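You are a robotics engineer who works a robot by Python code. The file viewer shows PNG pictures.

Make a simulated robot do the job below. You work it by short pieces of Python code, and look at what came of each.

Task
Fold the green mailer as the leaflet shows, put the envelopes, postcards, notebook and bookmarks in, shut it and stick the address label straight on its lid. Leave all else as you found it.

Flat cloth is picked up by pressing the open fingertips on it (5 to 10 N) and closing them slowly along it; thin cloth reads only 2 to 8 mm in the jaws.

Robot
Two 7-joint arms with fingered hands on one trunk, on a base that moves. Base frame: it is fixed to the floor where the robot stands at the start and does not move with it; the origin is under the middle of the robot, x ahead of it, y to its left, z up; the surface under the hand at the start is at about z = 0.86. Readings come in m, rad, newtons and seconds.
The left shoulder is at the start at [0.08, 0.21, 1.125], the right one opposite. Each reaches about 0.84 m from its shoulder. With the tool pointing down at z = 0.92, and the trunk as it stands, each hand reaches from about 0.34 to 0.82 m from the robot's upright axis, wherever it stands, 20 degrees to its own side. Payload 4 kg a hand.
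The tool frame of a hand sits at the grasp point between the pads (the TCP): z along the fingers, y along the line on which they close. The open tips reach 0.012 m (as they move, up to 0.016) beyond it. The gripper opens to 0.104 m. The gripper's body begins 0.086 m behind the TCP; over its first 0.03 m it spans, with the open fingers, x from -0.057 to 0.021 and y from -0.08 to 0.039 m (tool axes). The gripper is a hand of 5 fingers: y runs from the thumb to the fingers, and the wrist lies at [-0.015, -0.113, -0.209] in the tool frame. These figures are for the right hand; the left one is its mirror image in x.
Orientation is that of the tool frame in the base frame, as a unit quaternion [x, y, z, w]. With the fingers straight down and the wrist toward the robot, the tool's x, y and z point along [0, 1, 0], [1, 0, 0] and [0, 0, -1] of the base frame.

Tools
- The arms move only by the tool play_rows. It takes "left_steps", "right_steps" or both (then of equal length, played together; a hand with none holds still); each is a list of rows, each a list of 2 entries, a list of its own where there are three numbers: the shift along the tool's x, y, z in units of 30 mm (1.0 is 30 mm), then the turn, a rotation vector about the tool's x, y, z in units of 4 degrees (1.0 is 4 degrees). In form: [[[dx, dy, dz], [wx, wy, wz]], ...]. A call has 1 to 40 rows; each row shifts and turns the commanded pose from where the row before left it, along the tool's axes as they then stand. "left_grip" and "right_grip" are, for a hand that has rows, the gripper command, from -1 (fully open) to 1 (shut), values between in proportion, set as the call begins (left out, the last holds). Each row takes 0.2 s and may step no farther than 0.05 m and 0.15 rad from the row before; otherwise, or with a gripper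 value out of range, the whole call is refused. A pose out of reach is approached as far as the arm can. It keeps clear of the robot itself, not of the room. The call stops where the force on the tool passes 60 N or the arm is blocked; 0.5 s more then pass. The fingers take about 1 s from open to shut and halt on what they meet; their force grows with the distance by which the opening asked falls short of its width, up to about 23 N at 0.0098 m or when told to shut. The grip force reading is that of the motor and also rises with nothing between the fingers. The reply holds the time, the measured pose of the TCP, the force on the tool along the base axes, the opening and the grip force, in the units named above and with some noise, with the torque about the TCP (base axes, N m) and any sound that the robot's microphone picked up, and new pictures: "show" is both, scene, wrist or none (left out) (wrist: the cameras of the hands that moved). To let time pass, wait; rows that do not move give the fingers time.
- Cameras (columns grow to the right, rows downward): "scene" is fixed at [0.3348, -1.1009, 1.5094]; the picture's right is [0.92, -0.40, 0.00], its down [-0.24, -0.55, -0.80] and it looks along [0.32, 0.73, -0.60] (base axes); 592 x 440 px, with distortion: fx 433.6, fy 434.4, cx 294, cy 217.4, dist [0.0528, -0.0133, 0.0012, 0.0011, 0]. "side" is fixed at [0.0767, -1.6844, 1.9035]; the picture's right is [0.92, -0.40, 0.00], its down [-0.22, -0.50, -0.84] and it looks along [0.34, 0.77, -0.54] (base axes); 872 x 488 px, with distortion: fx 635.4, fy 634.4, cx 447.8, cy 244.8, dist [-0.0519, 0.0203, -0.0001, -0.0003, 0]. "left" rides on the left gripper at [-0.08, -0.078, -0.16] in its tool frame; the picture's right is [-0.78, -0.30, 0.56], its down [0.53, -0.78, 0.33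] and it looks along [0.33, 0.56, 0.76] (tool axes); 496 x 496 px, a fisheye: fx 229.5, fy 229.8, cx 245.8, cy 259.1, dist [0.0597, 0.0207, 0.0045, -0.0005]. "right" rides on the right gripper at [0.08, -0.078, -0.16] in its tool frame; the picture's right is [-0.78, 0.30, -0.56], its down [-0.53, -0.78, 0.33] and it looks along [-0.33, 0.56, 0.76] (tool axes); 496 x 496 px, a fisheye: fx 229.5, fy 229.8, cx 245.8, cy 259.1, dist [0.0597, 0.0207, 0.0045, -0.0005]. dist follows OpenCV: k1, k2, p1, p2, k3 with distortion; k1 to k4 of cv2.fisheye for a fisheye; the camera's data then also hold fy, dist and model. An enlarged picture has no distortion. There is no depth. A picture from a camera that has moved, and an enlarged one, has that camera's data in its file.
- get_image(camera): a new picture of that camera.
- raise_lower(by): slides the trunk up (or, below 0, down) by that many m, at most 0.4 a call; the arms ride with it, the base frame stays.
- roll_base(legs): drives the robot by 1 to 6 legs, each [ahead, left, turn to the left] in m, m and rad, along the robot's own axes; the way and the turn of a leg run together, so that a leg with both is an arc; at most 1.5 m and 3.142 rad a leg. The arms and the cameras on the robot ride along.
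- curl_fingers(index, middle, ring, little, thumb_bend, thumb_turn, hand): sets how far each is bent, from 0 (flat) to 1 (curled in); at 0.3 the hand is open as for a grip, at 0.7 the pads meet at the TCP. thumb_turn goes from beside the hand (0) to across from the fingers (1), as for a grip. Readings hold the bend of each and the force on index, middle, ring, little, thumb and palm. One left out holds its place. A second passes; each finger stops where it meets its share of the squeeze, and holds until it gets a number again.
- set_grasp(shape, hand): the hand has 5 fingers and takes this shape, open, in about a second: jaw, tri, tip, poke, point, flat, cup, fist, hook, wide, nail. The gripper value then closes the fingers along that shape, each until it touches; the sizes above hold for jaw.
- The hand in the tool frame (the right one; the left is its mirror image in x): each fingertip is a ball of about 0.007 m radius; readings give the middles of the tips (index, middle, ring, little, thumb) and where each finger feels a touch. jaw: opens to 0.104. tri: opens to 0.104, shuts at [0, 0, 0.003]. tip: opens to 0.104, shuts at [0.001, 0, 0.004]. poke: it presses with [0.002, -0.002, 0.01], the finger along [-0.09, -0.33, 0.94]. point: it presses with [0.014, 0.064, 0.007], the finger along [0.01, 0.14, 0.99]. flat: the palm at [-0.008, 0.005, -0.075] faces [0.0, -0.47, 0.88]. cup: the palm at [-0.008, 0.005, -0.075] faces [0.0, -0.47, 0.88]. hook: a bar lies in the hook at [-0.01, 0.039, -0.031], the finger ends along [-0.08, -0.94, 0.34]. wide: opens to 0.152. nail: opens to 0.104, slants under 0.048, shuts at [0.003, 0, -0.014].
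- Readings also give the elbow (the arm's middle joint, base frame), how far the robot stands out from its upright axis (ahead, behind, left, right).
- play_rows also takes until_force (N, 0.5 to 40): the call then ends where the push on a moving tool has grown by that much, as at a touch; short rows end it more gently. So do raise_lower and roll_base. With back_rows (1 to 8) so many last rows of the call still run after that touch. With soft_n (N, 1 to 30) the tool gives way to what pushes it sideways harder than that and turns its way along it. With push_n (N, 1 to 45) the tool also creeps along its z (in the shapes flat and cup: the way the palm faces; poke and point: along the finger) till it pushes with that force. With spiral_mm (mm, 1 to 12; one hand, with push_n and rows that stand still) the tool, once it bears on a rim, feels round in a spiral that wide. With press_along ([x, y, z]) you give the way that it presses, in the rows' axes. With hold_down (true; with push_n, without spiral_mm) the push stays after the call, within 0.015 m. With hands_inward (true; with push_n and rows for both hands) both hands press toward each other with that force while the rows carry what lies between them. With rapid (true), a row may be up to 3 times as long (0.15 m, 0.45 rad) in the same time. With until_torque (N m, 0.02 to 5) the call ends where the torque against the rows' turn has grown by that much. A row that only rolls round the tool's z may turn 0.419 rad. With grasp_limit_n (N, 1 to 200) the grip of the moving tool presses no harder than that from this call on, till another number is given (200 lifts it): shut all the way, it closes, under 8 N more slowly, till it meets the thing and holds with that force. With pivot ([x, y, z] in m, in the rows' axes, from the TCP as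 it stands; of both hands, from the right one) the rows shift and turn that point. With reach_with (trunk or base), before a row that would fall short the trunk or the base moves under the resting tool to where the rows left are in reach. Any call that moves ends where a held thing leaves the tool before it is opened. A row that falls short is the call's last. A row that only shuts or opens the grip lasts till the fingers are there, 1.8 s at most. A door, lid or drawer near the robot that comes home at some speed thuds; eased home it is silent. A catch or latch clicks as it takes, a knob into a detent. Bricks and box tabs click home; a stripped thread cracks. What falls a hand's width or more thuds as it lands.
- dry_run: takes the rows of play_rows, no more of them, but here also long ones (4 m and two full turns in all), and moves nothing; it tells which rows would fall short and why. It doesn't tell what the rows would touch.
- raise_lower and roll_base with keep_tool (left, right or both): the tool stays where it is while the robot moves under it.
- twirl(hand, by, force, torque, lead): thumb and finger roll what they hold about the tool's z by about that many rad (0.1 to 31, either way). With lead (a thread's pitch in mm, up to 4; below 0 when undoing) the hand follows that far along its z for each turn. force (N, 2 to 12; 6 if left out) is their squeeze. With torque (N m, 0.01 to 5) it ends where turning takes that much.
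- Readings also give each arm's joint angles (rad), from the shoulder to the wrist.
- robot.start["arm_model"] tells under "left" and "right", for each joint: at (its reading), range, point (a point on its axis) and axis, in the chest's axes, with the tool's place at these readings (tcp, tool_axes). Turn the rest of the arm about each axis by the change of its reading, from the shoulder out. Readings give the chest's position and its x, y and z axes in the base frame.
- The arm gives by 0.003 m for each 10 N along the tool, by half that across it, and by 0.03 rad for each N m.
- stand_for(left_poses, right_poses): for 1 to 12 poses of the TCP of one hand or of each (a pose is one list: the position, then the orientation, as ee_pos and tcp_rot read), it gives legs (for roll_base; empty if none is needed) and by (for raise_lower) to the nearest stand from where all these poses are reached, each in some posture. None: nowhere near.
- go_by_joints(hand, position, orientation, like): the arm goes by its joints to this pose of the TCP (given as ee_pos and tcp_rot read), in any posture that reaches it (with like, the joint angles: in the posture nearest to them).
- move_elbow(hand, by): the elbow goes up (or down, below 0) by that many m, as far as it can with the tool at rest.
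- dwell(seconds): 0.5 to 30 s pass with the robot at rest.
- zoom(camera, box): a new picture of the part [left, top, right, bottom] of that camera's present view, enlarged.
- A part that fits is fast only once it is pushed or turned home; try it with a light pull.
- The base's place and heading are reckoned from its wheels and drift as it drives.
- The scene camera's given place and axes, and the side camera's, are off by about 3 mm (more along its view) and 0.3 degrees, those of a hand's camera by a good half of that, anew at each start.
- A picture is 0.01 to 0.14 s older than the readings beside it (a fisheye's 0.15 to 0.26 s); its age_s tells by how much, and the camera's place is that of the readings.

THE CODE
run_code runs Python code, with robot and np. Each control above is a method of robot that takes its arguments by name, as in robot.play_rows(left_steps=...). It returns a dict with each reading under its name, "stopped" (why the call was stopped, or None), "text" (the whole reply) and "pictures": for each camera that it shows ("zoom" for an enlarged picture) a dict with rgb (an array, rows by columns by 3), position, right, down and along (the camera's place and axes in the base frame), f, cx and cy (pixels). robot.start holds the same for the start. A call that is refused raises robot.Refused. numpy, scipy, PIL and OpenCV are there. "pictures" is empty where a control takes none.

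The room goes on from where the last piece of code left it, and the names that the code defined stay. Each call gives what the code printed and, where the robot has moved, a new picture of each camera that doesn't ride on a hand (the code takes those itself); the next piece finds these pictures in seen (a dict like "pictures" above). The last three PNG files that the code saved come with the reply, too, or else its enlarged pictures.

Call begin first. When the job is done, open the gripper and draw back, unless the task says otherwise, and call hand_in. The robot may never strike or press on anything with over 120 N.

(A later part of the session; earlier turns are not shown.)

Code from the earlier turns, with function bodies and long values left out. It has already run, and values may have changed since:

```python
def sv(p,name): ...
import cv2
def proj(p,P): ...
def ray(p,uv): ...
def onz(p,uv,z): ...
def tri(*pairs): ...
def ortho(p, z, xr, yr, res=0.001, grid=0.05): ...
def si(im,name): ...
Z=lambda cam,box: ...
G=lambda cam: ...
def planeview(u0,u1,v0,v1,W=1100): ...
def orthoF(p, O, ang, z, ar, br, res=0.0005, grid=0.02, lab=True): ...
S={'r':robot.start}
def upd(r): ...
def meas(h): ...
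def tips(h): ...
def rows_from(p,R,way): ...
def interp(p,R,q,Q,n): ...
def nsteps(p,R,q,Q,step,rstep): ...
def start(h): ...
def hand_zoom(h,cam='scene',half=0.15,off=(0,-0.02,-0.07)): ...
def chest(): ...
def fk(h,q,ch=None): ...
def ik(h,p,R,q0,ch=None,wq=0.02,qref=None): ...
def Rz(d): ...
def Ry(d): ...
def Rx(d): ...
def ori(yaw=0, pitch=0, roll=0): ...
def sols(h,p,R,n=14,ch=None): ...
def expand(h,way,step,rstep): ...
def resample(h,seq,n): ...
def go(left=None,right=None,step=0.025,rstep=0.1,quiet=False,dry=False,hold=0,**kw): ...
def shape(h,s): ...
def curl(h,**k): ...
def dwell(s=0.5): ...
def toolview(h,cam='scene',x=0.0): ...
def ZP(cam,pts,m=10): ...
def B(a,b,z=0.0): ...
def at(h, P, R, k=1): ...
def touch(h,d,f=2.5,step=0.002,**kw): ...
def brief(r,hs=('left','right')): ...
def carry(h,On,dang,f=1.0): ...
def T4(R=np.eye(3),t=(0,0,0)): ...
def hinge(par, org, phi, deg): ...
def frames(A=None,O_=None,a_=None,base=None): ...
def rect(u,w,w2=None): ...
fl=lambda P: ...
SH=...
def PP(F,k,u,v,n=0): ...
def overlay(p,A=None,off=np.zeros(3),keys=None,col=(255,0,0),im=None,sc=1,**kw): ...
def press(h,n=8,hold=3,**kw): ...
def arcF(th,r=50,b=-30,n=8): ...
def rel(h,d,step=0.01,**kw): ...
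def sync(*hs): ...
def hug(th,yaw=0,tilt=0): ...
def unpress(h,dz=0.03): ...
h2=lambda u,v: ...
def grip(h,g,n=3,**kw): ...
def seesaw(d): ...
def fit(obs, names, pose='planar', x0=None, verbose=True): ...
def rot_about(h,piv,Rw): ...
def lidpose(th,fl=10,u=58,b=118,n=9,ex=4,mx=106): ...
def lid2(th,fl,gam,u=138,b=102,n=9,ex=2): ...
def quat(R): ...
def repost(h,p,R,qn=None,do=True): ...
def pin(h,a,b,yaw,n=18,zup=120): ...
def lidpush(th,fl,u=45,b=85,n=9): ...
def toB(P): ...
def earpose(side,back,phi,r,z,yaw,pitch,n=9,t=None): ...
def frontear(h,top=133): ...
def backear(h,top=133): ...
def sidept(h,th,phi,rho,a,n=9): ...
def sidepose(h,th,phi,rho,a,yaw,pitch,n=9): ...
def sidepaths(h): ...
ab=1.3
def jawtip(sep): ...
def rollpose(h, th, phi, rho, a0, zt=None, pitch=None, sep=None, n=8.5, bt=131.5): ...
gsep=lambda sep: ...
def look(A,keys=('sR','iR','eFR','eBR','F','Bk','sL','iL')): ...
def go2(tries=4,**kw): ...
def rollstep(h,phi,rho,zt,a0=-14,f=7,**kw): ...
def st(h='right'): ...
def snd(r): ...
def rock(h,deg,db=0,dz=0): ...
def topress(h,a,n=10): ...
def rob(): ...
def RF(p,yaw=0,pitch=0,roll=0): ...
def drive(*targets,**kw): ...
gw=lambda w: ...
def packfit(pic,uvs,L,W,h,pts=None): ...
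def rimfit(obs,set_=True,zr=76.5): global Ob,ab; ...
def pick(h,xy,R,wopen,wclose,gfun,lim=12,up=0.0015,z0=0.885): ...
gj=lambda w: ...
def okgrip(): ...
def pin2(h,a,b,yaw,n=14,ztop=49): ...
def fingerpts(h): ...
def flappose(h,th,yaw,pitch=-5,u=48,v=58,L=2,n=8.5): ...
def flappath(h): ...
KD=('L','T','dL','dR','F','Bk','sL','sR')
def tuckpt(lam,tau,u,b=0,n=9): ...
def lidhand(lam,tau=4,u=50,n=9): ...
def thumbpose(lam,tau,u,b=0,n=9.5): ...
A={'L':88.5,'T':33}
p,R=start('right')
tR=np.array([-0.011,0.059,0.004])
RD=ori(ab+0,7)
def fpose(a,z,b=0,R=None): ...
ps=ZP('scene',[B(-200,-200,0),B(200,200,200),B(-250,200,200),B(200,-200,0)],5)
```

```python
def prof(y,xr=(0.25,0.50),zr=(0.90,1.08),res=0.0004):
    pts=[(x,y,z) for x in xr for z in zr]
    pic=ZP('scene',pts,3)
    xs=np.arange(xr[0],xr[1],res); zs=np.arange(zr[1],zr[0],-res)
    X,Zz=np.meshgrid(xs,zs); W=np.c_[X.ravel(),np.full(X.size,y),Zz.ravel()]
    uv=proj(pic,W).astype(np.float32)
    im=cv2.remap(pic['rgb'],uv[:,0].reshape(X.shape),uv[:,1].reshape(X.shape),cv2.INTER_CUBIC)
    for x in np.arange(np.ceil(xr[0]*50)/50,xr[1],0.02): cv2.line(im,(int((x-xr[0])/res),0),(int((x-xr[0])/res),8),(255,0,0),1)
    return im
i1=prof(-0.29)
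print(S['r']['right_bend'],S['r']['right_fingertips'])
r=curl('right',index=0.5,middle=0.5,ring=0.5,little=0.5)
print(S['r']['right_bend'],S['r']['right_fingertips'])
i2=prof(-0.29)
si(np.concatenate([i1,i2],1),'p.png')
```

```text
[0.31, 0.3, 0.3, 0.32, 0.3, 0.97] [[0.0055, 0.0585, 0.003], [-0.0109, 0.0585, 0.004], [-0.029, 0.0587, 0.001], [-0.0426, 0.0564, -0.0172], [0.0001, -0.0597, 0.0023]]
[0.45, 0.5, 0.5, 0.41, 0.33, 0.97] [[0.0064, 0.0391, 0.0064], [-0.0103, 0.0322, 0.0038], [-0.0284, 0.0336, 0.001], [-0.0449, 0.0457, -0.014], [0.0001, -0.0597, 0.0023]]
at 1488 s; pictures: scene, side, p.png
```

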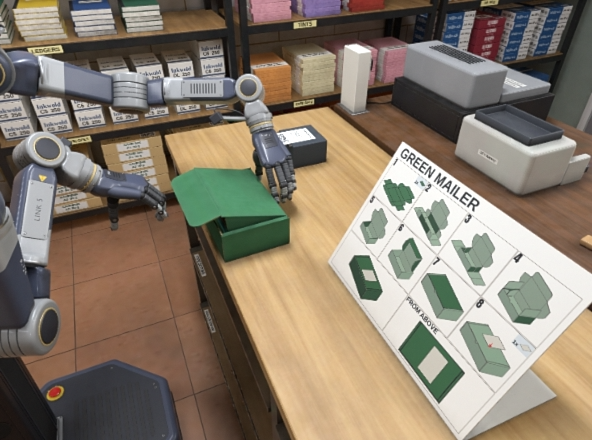

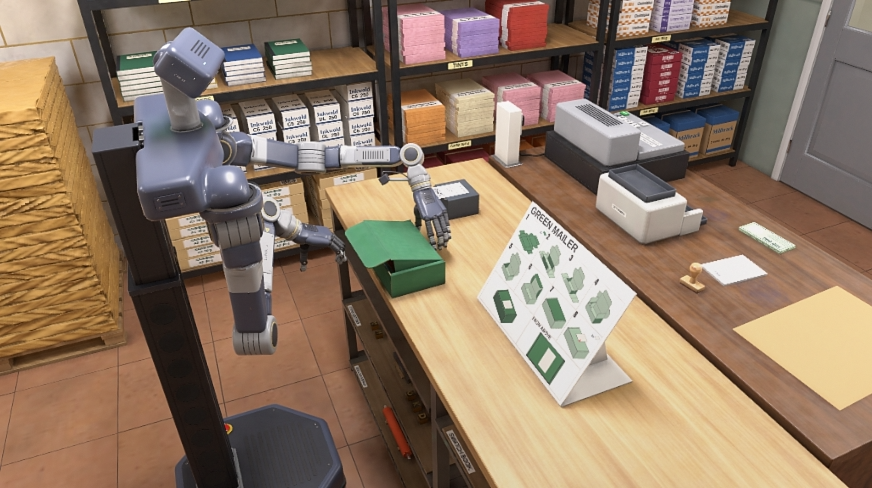

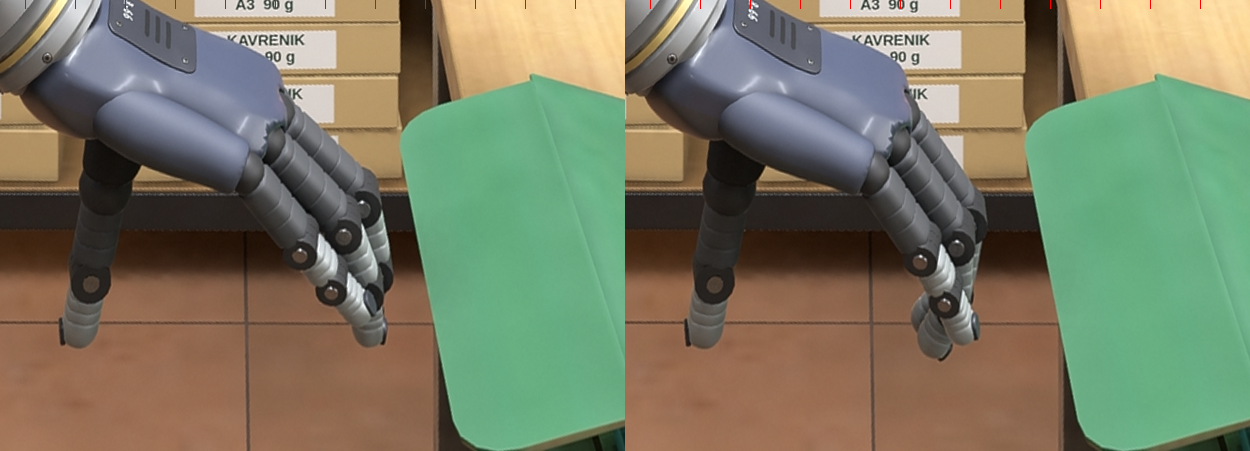

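```python
r=curl('right',index=0.4,middle=0.36,ring=0.42,little=0.42)
r=dwell(0.5)
print(S['r']['right_bend'],S['r']['right_fingertips'])
tR=np.array(S['r']['right_fingertips'][1])
sync('right')
r=go2(right=fpose(-156,74),step=0.004,quiet=True)
r=go(right=fpose(-136,74),step=0.0015,until_force=1.5)
print(np.round([toB(t) for t in tips('right')],0).tolist())
i1=prof(-0.29,xr=(0.3,0.55))
si(i1,'p.png')
```

```text
[0.4, 0.36, 0.42, 0.44, 0.33, 0.97] [[0.0053, 0.0461, 0.0047], [-0.0108, 0.051, 0.0043], [-0.0286, 0.0435, 0.0007], [-0.0417, 0.042, -0.012], [0.0001, -0.0597, 0.0023]]
t=1493.1 stopped=stopped in row 9 (right hand): the force on the tool changed by as much as 
 right p=[0.3433, -0.258, 0.932] F=[-2.4, -0.1, 0.0] w=0.0907 ff=[0.0, 2.3, 0.1, 0.1, 0.0, 0.0] touch=[None, [-0.0108, 0.0698, -0.0227], None, None, None]
 stopped in row 9 (right hand): the force on the tool changed by as much as was asked; the commanded pose now lies on the row's line, as far along as the tool got
[[-152.0, 16.0, 73.0], [-146.0, -2.0, 74.0], [-156.0, -18.0, 76.0], [-158.0, -31.0, 90.0], [-258.0, 12.0, 63.0]]
at 1493 s; pictures: scene, side, p.png
```

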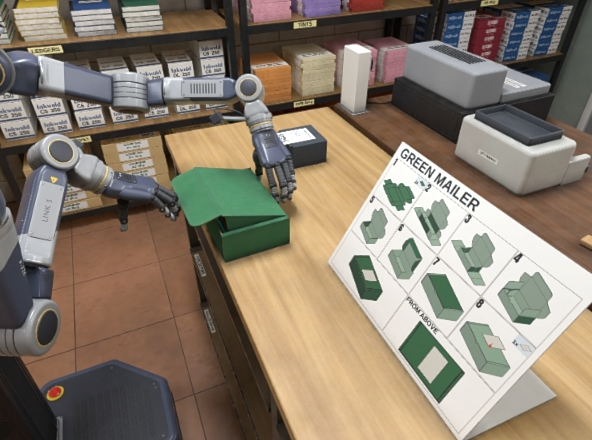

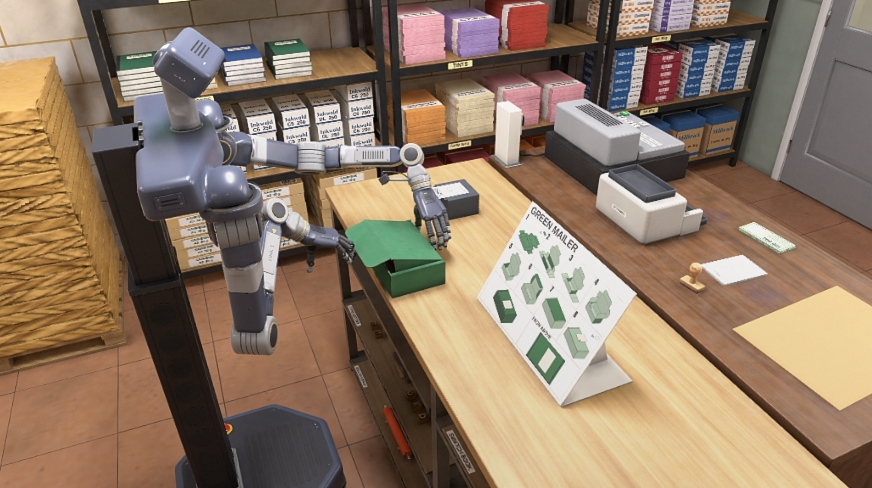

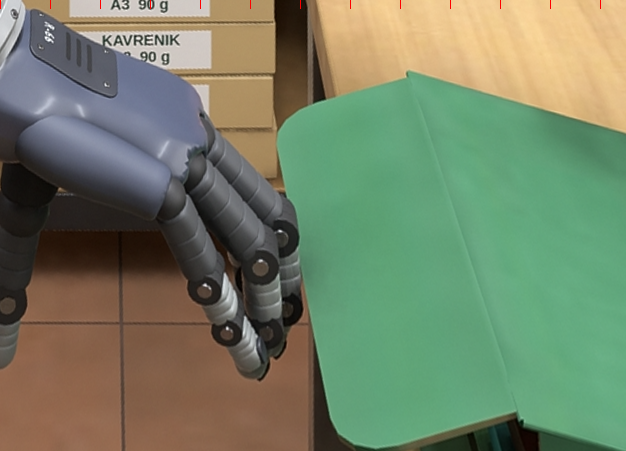

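```python
def edge_state(a,z):
    r_=np.hypot(78-a,z-75); psi=np.degrees(np.arctan2(z-75,78-a)); ct=(r_**2-151**2-67**2)/(2*151*67); tau=np.degrees(np.arccos(np.clip(ct,-1,1)))
    return round(psi+np.degrees(np.arcsin(67*np.sin(np.radians(tau))/r_)),1),round(tau,1)
def rep(h='right'):
    p,R=meas(h); T=S['r'].get(h+'_touch')
    out=[]
    if T:
        for t in T:
            if t: c=toB(p+R@np.array(t)); out.append((c.tolist(),edge_state(c[0],c[2])))
    print(out, np.round([toB(t) for t in tips(h)],0).tolist()[:3], 'Lf',S['r']['left_ft_force'])
rep()
for a,z in ((-135,74),(-124,76)):
    r=go2(right=fpose(a,z),step=0.002,hold=2); rep()
    if r['stopped']: break
i1=prof(-0.29,xr=(0.3,0.55))
si(i1,'p.png')
pl,pr=look({'L':90-25,'T':62},KD)
```

```text
[([-132.2, -0.1, 102.8], (np.float64(16.4), np.float64(29.2)))] [[-152.0, 16.0, 73.0], [-146.0, -2.0, 74.0], [-156.0, -18.0, 76.0]] Lf [0.0, -0.1, -0.7]
t=1495.4 stopped=
 right p=[0.3548, -0.2581, 0.9317] F=[-3.84, -0.3, 0.73] w=0.0907 ff=[0.1, 4.9, 0.0, 0.1, 0.1, 0.0] err=[-1.1, 0.3, -0.4] mm 0.5 deg touch=[None, [-0.0128, 0.0677, -0.0253], None, None, None]
[([-123.2, -1.2, 105.4], (np.float64(22.2), np.float64(45.8)))] [[-141.0, 17.0, 73.0], [-133.0, -2.0, 73.0], [-144.0, -17.0, 77.0]] Lf [3.8, 0.1, -0.2]
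t=1497.6 stopped=
 right p=[0.3675, -0.2585, 0.9337] F=[-4.85, -0.56, 0.63] w=0.0905 ff=[0.1, 3.5, 0.1, 0.0, 0.0, 0.0] err=[0.6, 0.1, -0.4] mm 0.7 deg touch=[None, [-0.0107, 0.067, -0.0315], None, None, None]
[([-112.1, 0.8, 113.7], (np.float64(28.8), np.float64(59.2)))] [[-128.0, 16.0, 75.0], [-128.0, 0.0, 74.0], [-131.0, -17.0, 79.0]] Lf [5.4, -1.7, 2.4]
at 1498 s; pictures: scene, side, p.png, l.png, r.png
```

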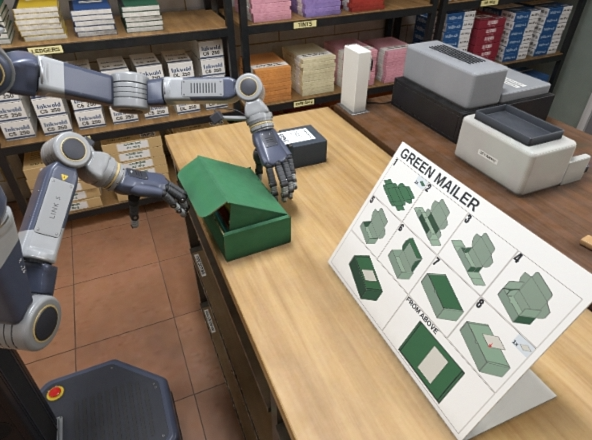

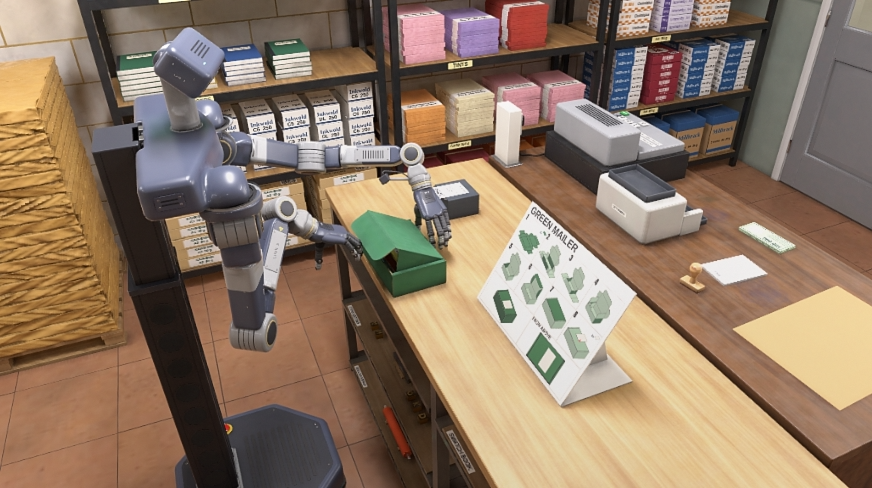

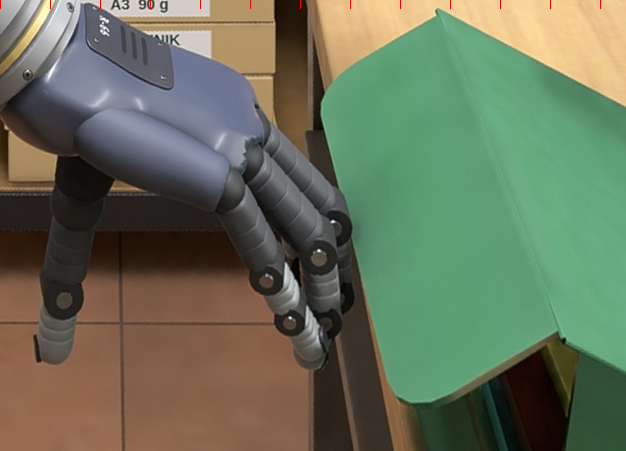

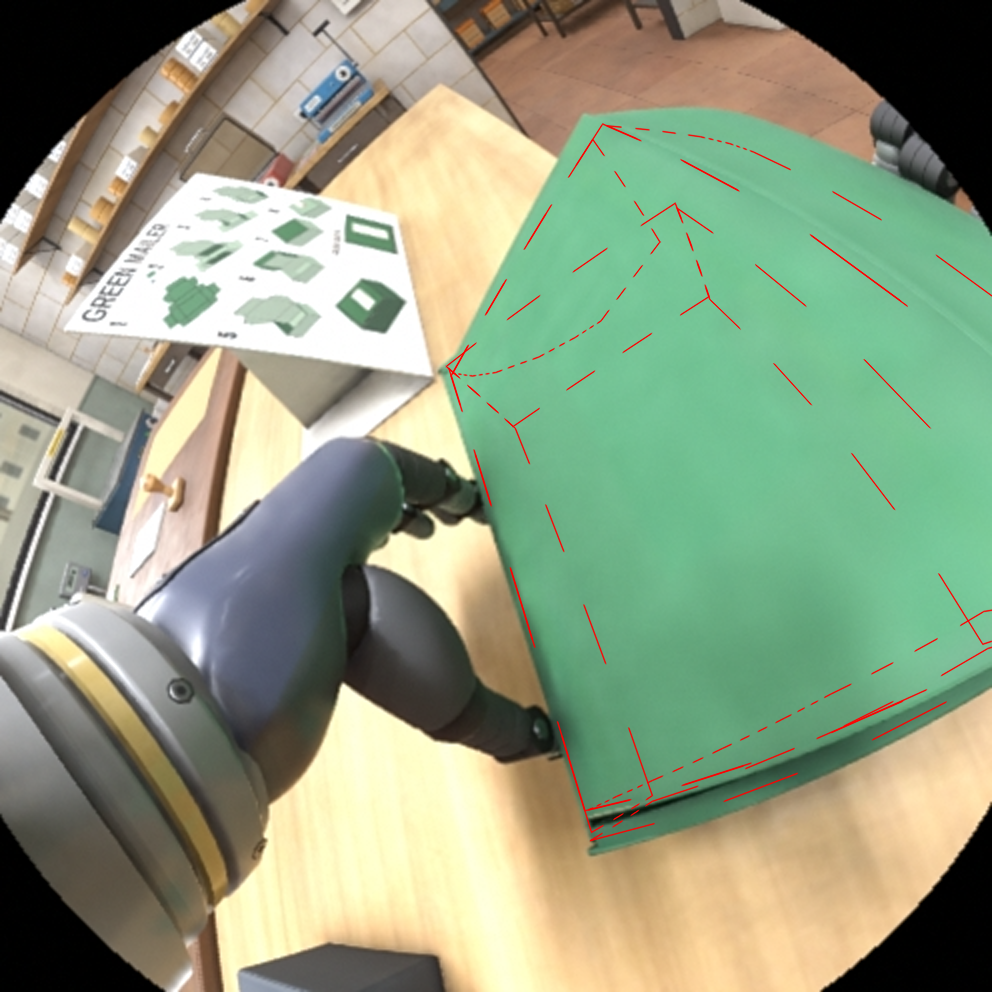

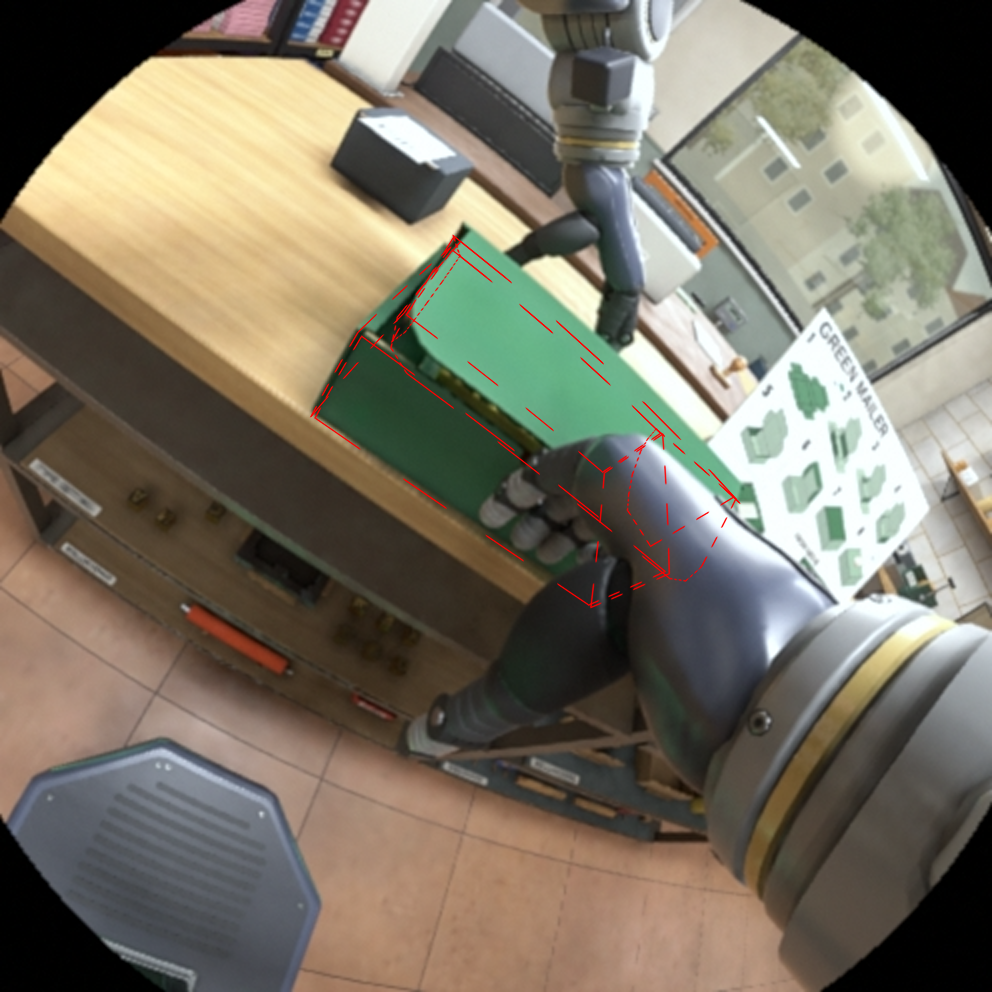

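```python
tc=np.array([-0.0107,0.067,-0.0315])
def epose(a,z,pit): return at('right',B(a,0,z),ori(ab,pit),tc)
print(toB(start('right')[0]+start('right')[1]@tc))
for a,z,pit in ((-104,117,1),(-92,120,-1),(-80,122,-2)):
    r=go2(right=epose(a,z,pit),step=0.002,rstep=0.02,hold=1); rep()
    if r['stopped']: break
    T=r.get('right_touch')
    if T and T[1] and T[1][2]<-0.041: print('riding up'); break
i1=prof(-0.29,xr=(0.33,0.58))
si(i1,'p.png')
pl,pr=look({'L':90-39,'T':89},KD)
```

```text
[-1.125e+02  1.000e-01  1.135e+02]
t=1502.0 stopped=
 right p=[0.3716, -0.258, 0.9423] F=[-4.7, 0.9, 1.4] w=0.0905 ff=[0.0, 4.2, 0.0, 0.0, 0.0, 0.0] err=[-0.0, 0.7, -2.0] mm 0.5 deg touch=[None, [-0.0144, 0.065, -0.0328], None, None, None]
[([-106.2, -2.6, 116.7], (np.float64(31.6), np.float64(65.5)))] [[-124.0, 17.0, 79.0], [-121.0, -3.0, 78.0], [-127.0, -17.0, 83.0]] Lf [3.8, 0.6, 1.2]
t=1503.8 stopped=
 right p=[0.3826, -0.2592, 0.9485] F=[-4.9, 0.3, 1.1] w=0.0905 ff=[0.0, 4.6, 0.0, 0.0, 0.0, 0.0] err=[0.1, -0.4, -1.2] mm 0.5 deg touch=[None, [-0.0142, 0.0641, -0.0335], None, None, None]
[([-94.9, -3.3, 121.3], (np.float64(36.3), np.float64(76.4)))] [[-113.0, 16.0, 83.0], [-110.0, -4.0, 82.0], [-116.0, -18.0, 88.0]] Lf [3.5, -0.2, 1.5]
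t=1505.8 stopped=
 right p=[0.3939, -0.2587, 0.953] F=[-3.1, 0.4, 1.2] w=0.0905 ff=[0.0, 4.1, 0.0, 0.0, 0.0, 0.1] err=[-0.1, 0.3, 0.1] mm 0.2 deg touch=[None, [-0.0147, 0.0641, -0.0335], None, None, None]
[([-82.9, -3.5, 124.4], (np.float64(40.5), np.float64(87.1)))] [[-102.0, 16.0, 87.0], [-99.0, -3.0, 86.0], [-105.0, -18.0, 91.0]] Lf [3.4, 0.5, 1.9]
at 1506 s; pictures: scene, side, p.png, l.png, r.png
```

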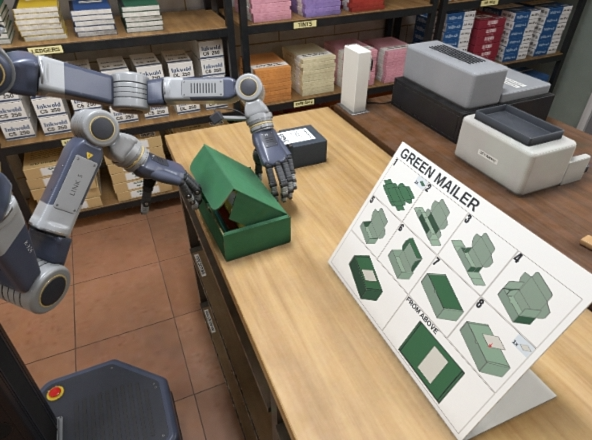

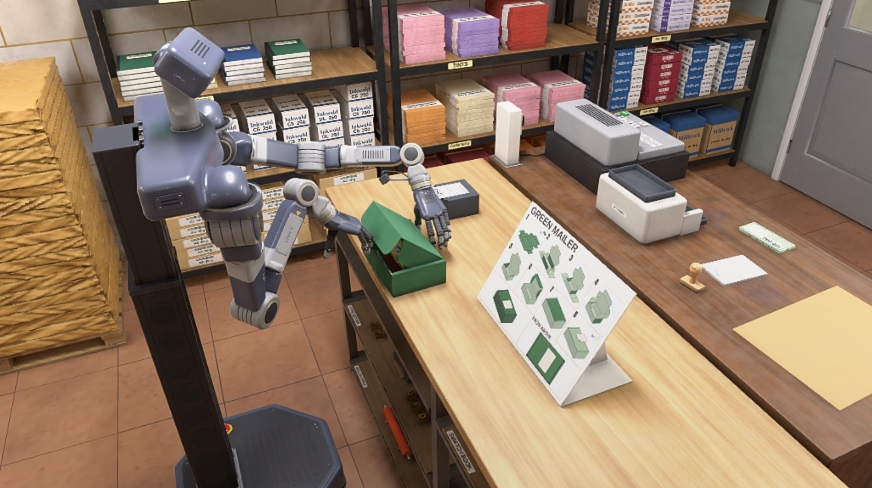

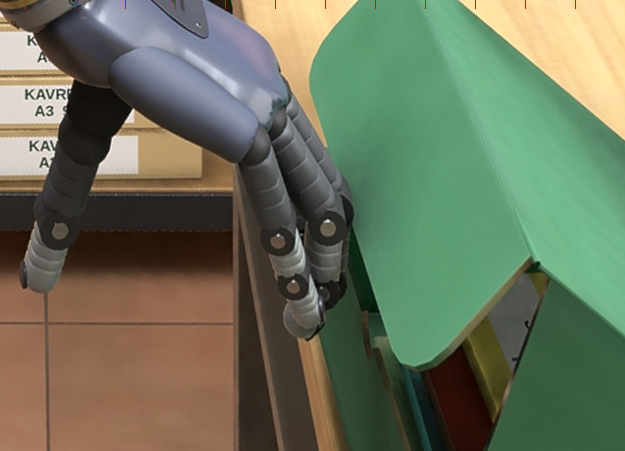

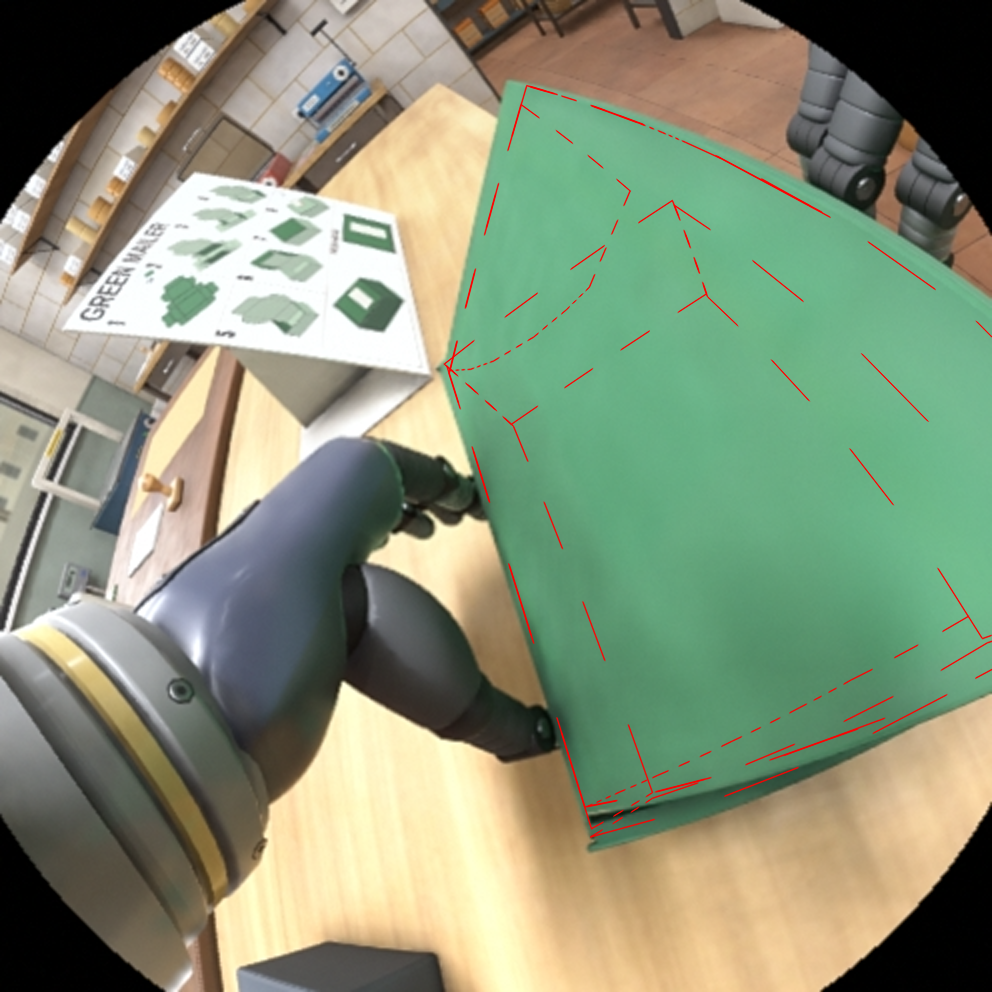

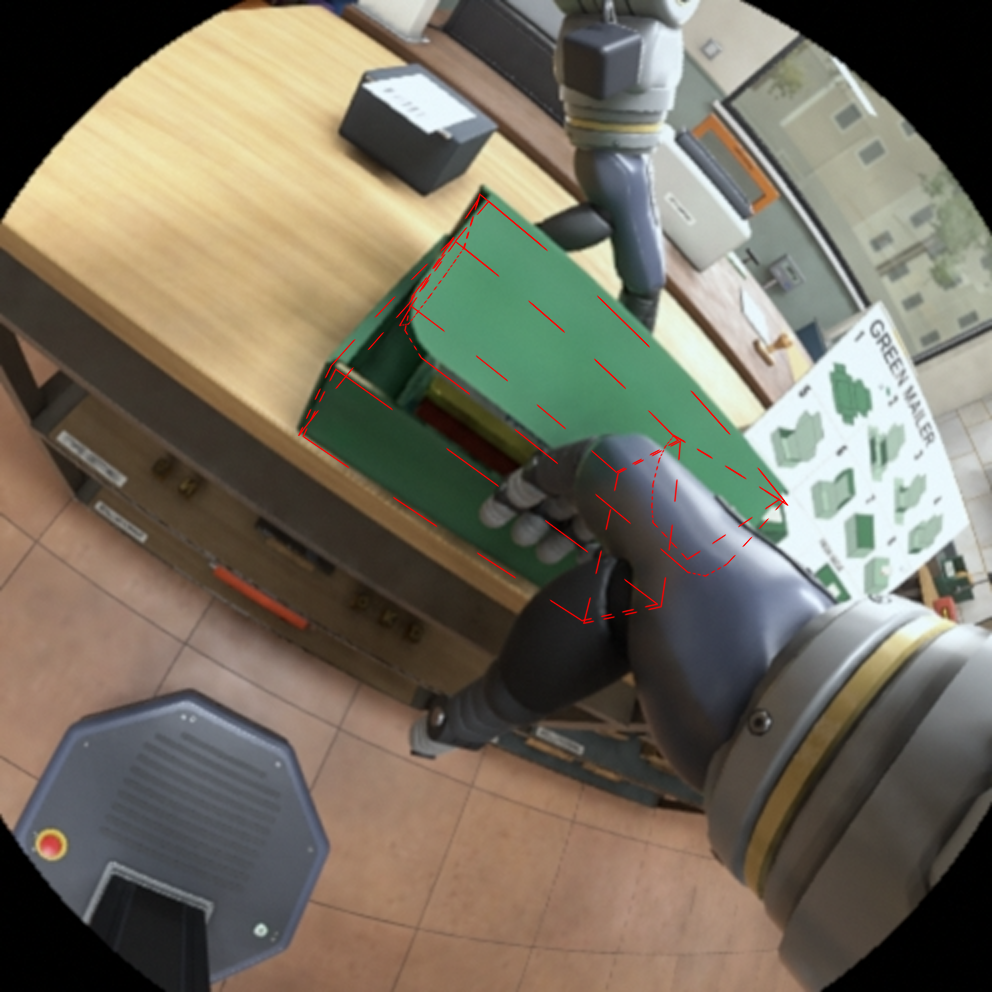

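```python
r=go2(right=epose(-65,123,-2),step=0.002,rstep=0.02,hold=1); rep()
r=dwell(3); brief(r,['right']); rep()
r=go2(right=[epose(-85,130,-2),epose(-112,134,-2)],step=0.003,rstep=0.02,hold=3); rep()
pl,pr=look({'L':90-38,'T':76},KD)
ps=ZP('scene',[B(-200,-200,0),B(200,200,200),B(-200,200,200),B(200,-200,0)],5)
si(ps['rgb'],'s.png')
```

```text
t=1510.3 stopped=
 right p=[0.4078, -0.2582, 0.9532] F=[-2.7, -0.5, 1.2] w=0.0905 ff=[0.0, 3.4, 0.1, 0.0, 0.0, 0.0] err=[-1.2, 0.9, -0.7] mm 0.2 deg touch=[None, [-0.0157, 0.0634, -0.0319], None, None, None]
[([-69.8, -3.8, 123.0], (np.float64(43.2), np.float64(98.9)))] [[-88.0, 17.0, 87.0], [-85.0, -3.0, 86.0], [-91.0, -17.0, 91.0]] Lf [4.3, 1.6, 0.1]
t=1513.4 stopped=
 right p=[0.4079, -0.2584, 0.9531] F=[-2.63, 0.38, 0.41] w=0.0905 ff=[0.0, 3.1, 0.1, 0.1, 0.0, 0.0] err=[-1.1, 0.7, -0.8] mm 0.4 deg touch=[None, [-0.0148, 0.0638, -0.0331], None, None, None]
[([-69.2, -2.9, 124.1], (np.float64(43.7), np.float64(99.1)))] [[-88.0, 17.0, 87.0], [-85.0, -3.0, 86.0], [-90.0, -17.0, 91.0]] Lf [2.6, -1.1, 0.4]
t=1518.1 stopped=
 right p=[0.3636, -0.259, 0.9654] F=[0.01, 0.04, -0.06] w=0.0905 ff=[0.0, 0.0, 0.1, 0.0, 0.0, 0.0] err=[1.6, -0.4, 0.5] mm 0.1 deg
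[] [[-132.0, 16.0, 99.0], [-130.0, -6.0, 97.0], [-136.0, -18.0, 103.0]] Lf [1.0, -1.4, -0.1]
at 1520 s; pictures: scene, side, l.png, r.png, s.png
```

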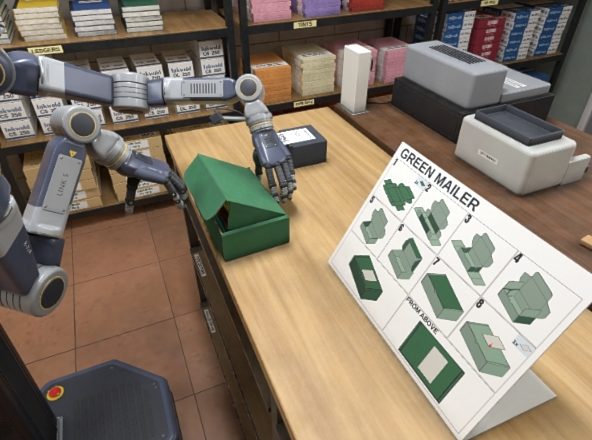

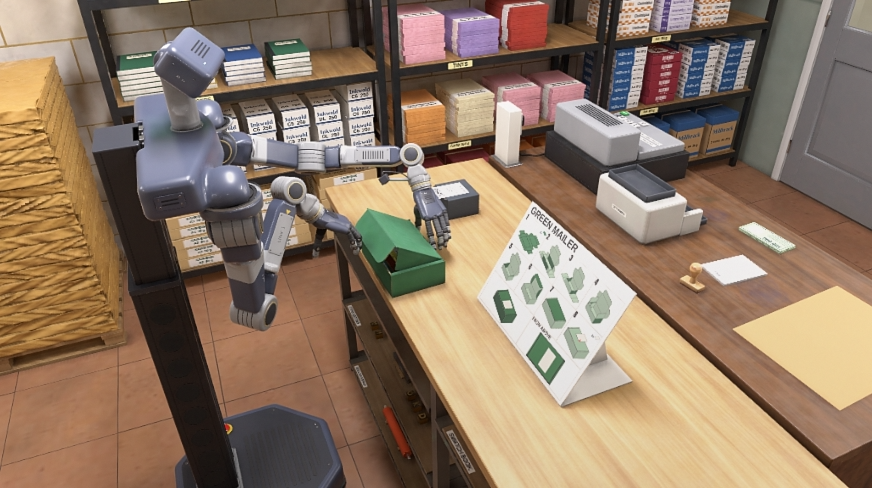

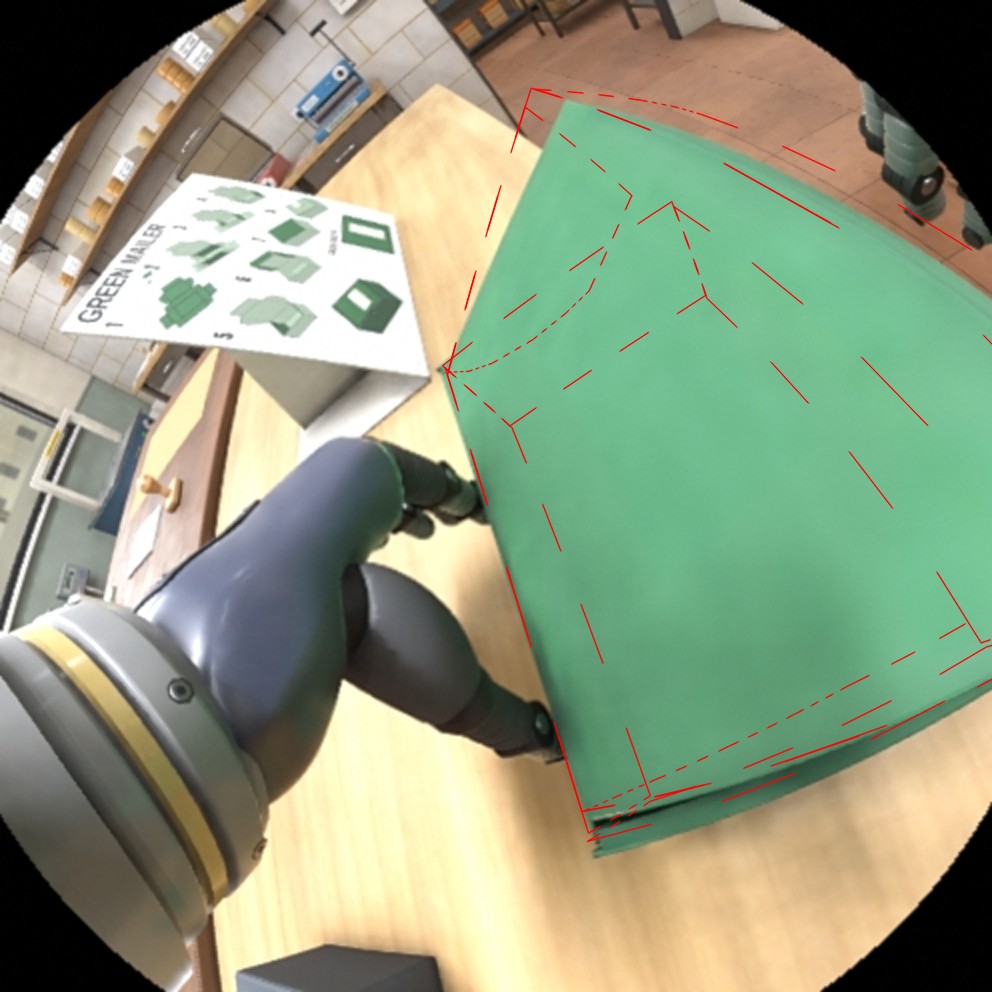

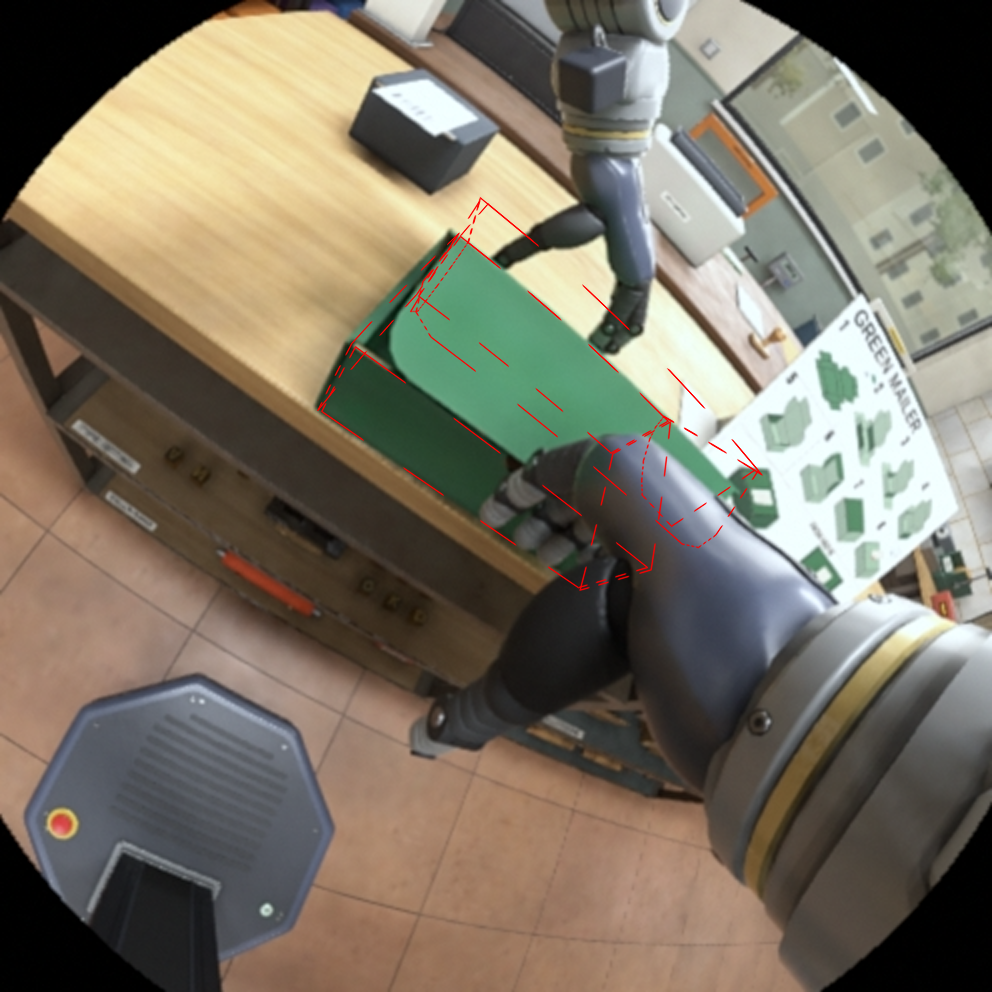

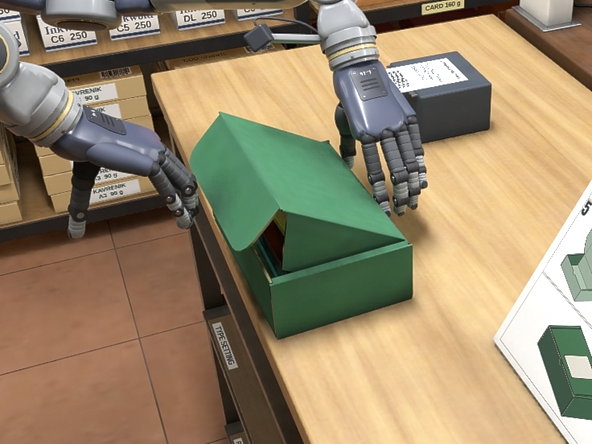

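```python
x=rimfit([(pl,2,{'BR':(439,369),'BL':(593,857)}),(pr,2,{'FL':(347,343),'fl':(317,405)})],set_=False)
best=[]
for L_ in (151,):
  for lam in np.arange(26,36,0.5):
    F=frames({'L':90-lam,'T':70},O_=x[:2]/1000,a_=x[2])
    e1=(proj(pl,PP(F,'L',L_,-111.5))+0.5)*2-0.5-(565,100); e2=(proj(pr,PP(F,'L',L_,111.5))+0.5)*2-0.5-(450,231)
    best.append((np.linalg.norm(np.r_[e1,e2]),lam,e1.round(1),e2.round(1)))
print(sorted(best,key=lambda t:t[0])[:2])
lam0=sorted(best,key=lambda t:t[0])[0][1]
im=overlay(pr,{'L':90-lam0,'T':72},sc=2,keys=('L','T','F'),O_=x[:2]/1000,a_=x[2])
si(im[180:620,280:800].repeat(2,0).repeat(2,1),'r.png')
r=go2(right=epose(-135,140,10),step=0.006,right_grip=-1,hold=3,quiet=True)
print(S['r']['right_bend'],S['r']['right_fingertips'])
```

```text
rim [ 5.427e+02 -2.687e+02  3.000e-01] was [ 541.9 -271.4] -0.7 [-1.7  0.  -0.6 -0.7  0.7 -3.5 -3.8  4.8]
[(np.float64(9.245125764759054), np.float64(31.0), array([1.3, 7.8]), array([ 0.9, -4.6])), (np.float64(9.939912343147467), np.float64(31.5), array([-1.3,  6.5]), array([ 2.6, -6.9]))]
[0.31, 0.3, 0.3, 0.31, 0.35, 0.97] [[0.0061, 0.0573, 0.0028], [-0.011, 0.0589, 0.004], [-0.0274, 0.06, 0.0], [-0.0432, 0.0571, -0.0191], [0.0006, -0.0592, 0.0007]]
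at 1522 s; pictures: scene, side, r.png
```

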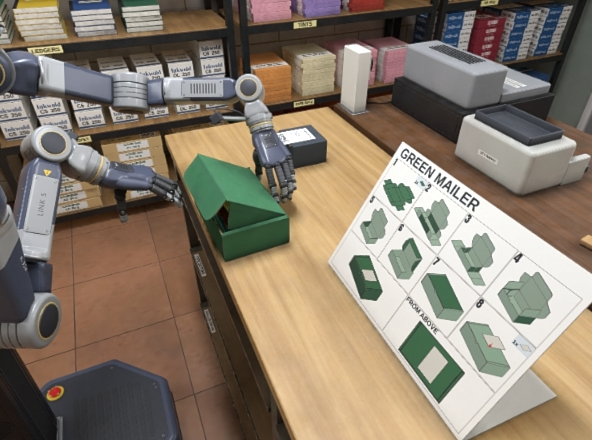

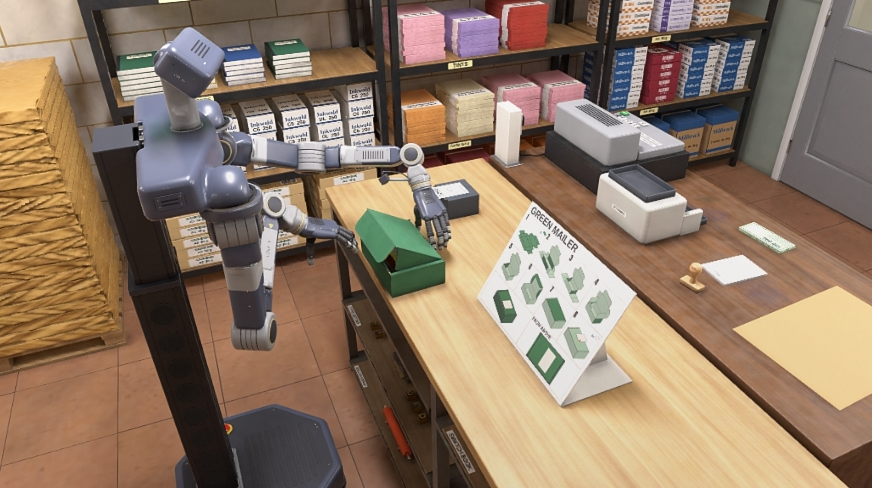

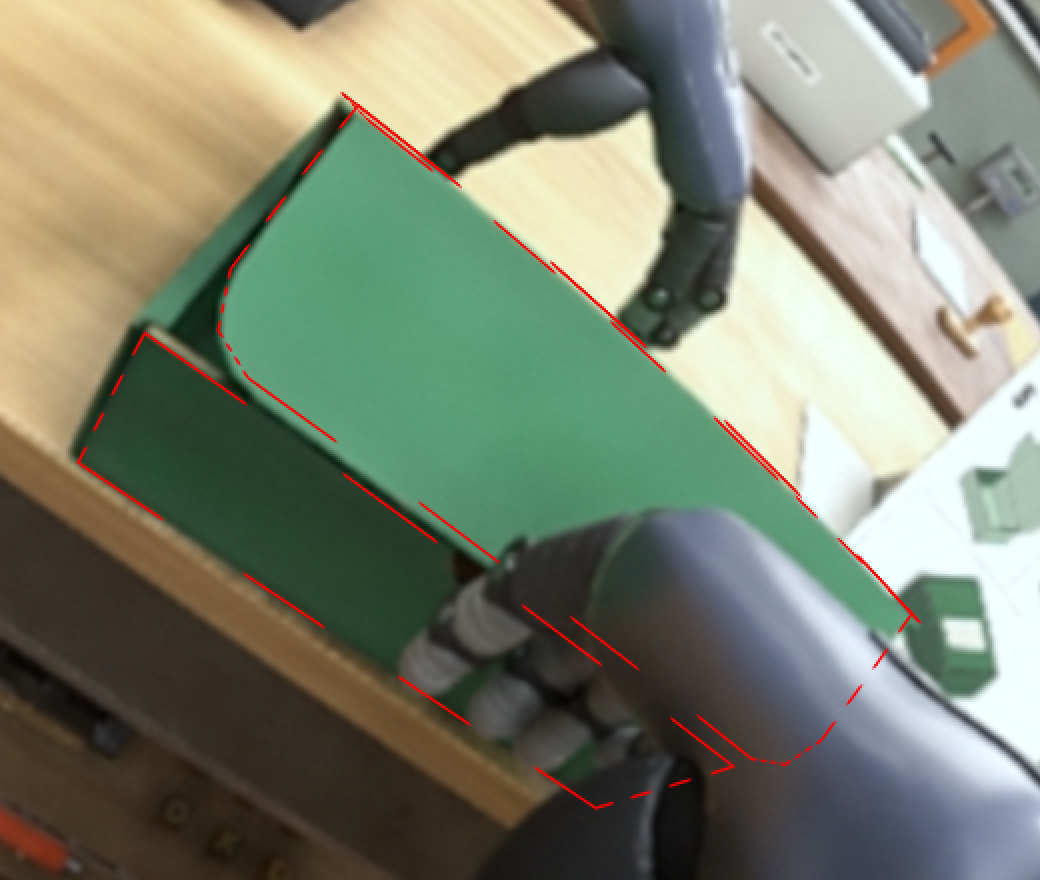

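```python
Ob=np.array([0.5427,-0.2692]); ab=0.0
tR=np.array([-0.011,0.059,0.004]); RF2=ori(ab,28)
def bpose(lam,tau,u=39,n=9): return at('right',tuckpt(lam,tau,u,0,n),RF2,tR)
r=go2(right=[at('right',B(-135,0,150),RF2,tR),bpose(31,72,39,22)],step=0.006,until_force=2,quiet=True)
r=go2(right=[bpose(31,72),bpose(31,78),bpose(31.5,84)],step=0.002,hold=1); rep()
print('want',toB(tuckpt(31.5,84,39)))
r=go2(right=[bpose(32.5,90),bpose(34,96)],step=0.002,hold=2); rep()
print('want',toB(tuckpt(34,96,39)))
pl,pr=look({'L':90-34,'T':95},('L','T','F'))
ps=ZP('scene',[B(-150,-150,0),B(100,150,200),B(-150,150,200),B(100,-150,0)],5)
si(ps['rgb'],'s.png')
```

```text
t=1530.5 stopped=
 right p=[0.4092, -0.2599, 0.9619] F=[-3.4, 0.4, 0.1] w=0.0965 ff=[0.0, 1.9, 0.1, 0.0, 0.1, 0.1] err=[2.1, -1.7, -1.4] mm 0.5 deg touch=[None, [-0.0068, 0.0609, 0.0124], None, None, None]
[([-73.8, 2.8, 119.2], (np.float64(41.1), np.float64(96.5)))] [[-82.0, 16.0, 126.0], [-80.0, -2.0, 126.0], [-80.0, -18.0, 130.0]] Lf [0.9, 0.4, 0.1]
want [-81.6   0.  127.4]
t=1532.1 stopped=
 right p=[0.4162, -0.2595, 0.9639] F=[-4.06, -0.07, 1.38] w=0.0961 ff=[0.1, 4.1, 0.0, 0.1, 0.1, 0.0] err=[0.9, -1.3, -0.2] mm 0.3 deg touch=[None, [-0.0082, 0.061, 0.012], None, None, None]
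[([-67.0, 1.7, 122.1], (np.float64(43.5), np.float64(101.5)))] [[-75.0, 16.0, 128.0], [-74.0, -1.0, 128.0], [-74.0, -18.0, 132.0]] Lf [2.0, -0.7, 0.1]
want [-73.4   0.  128.2]
at 1534 s; pictures: scene, side, l.png, r.png, s.png
```

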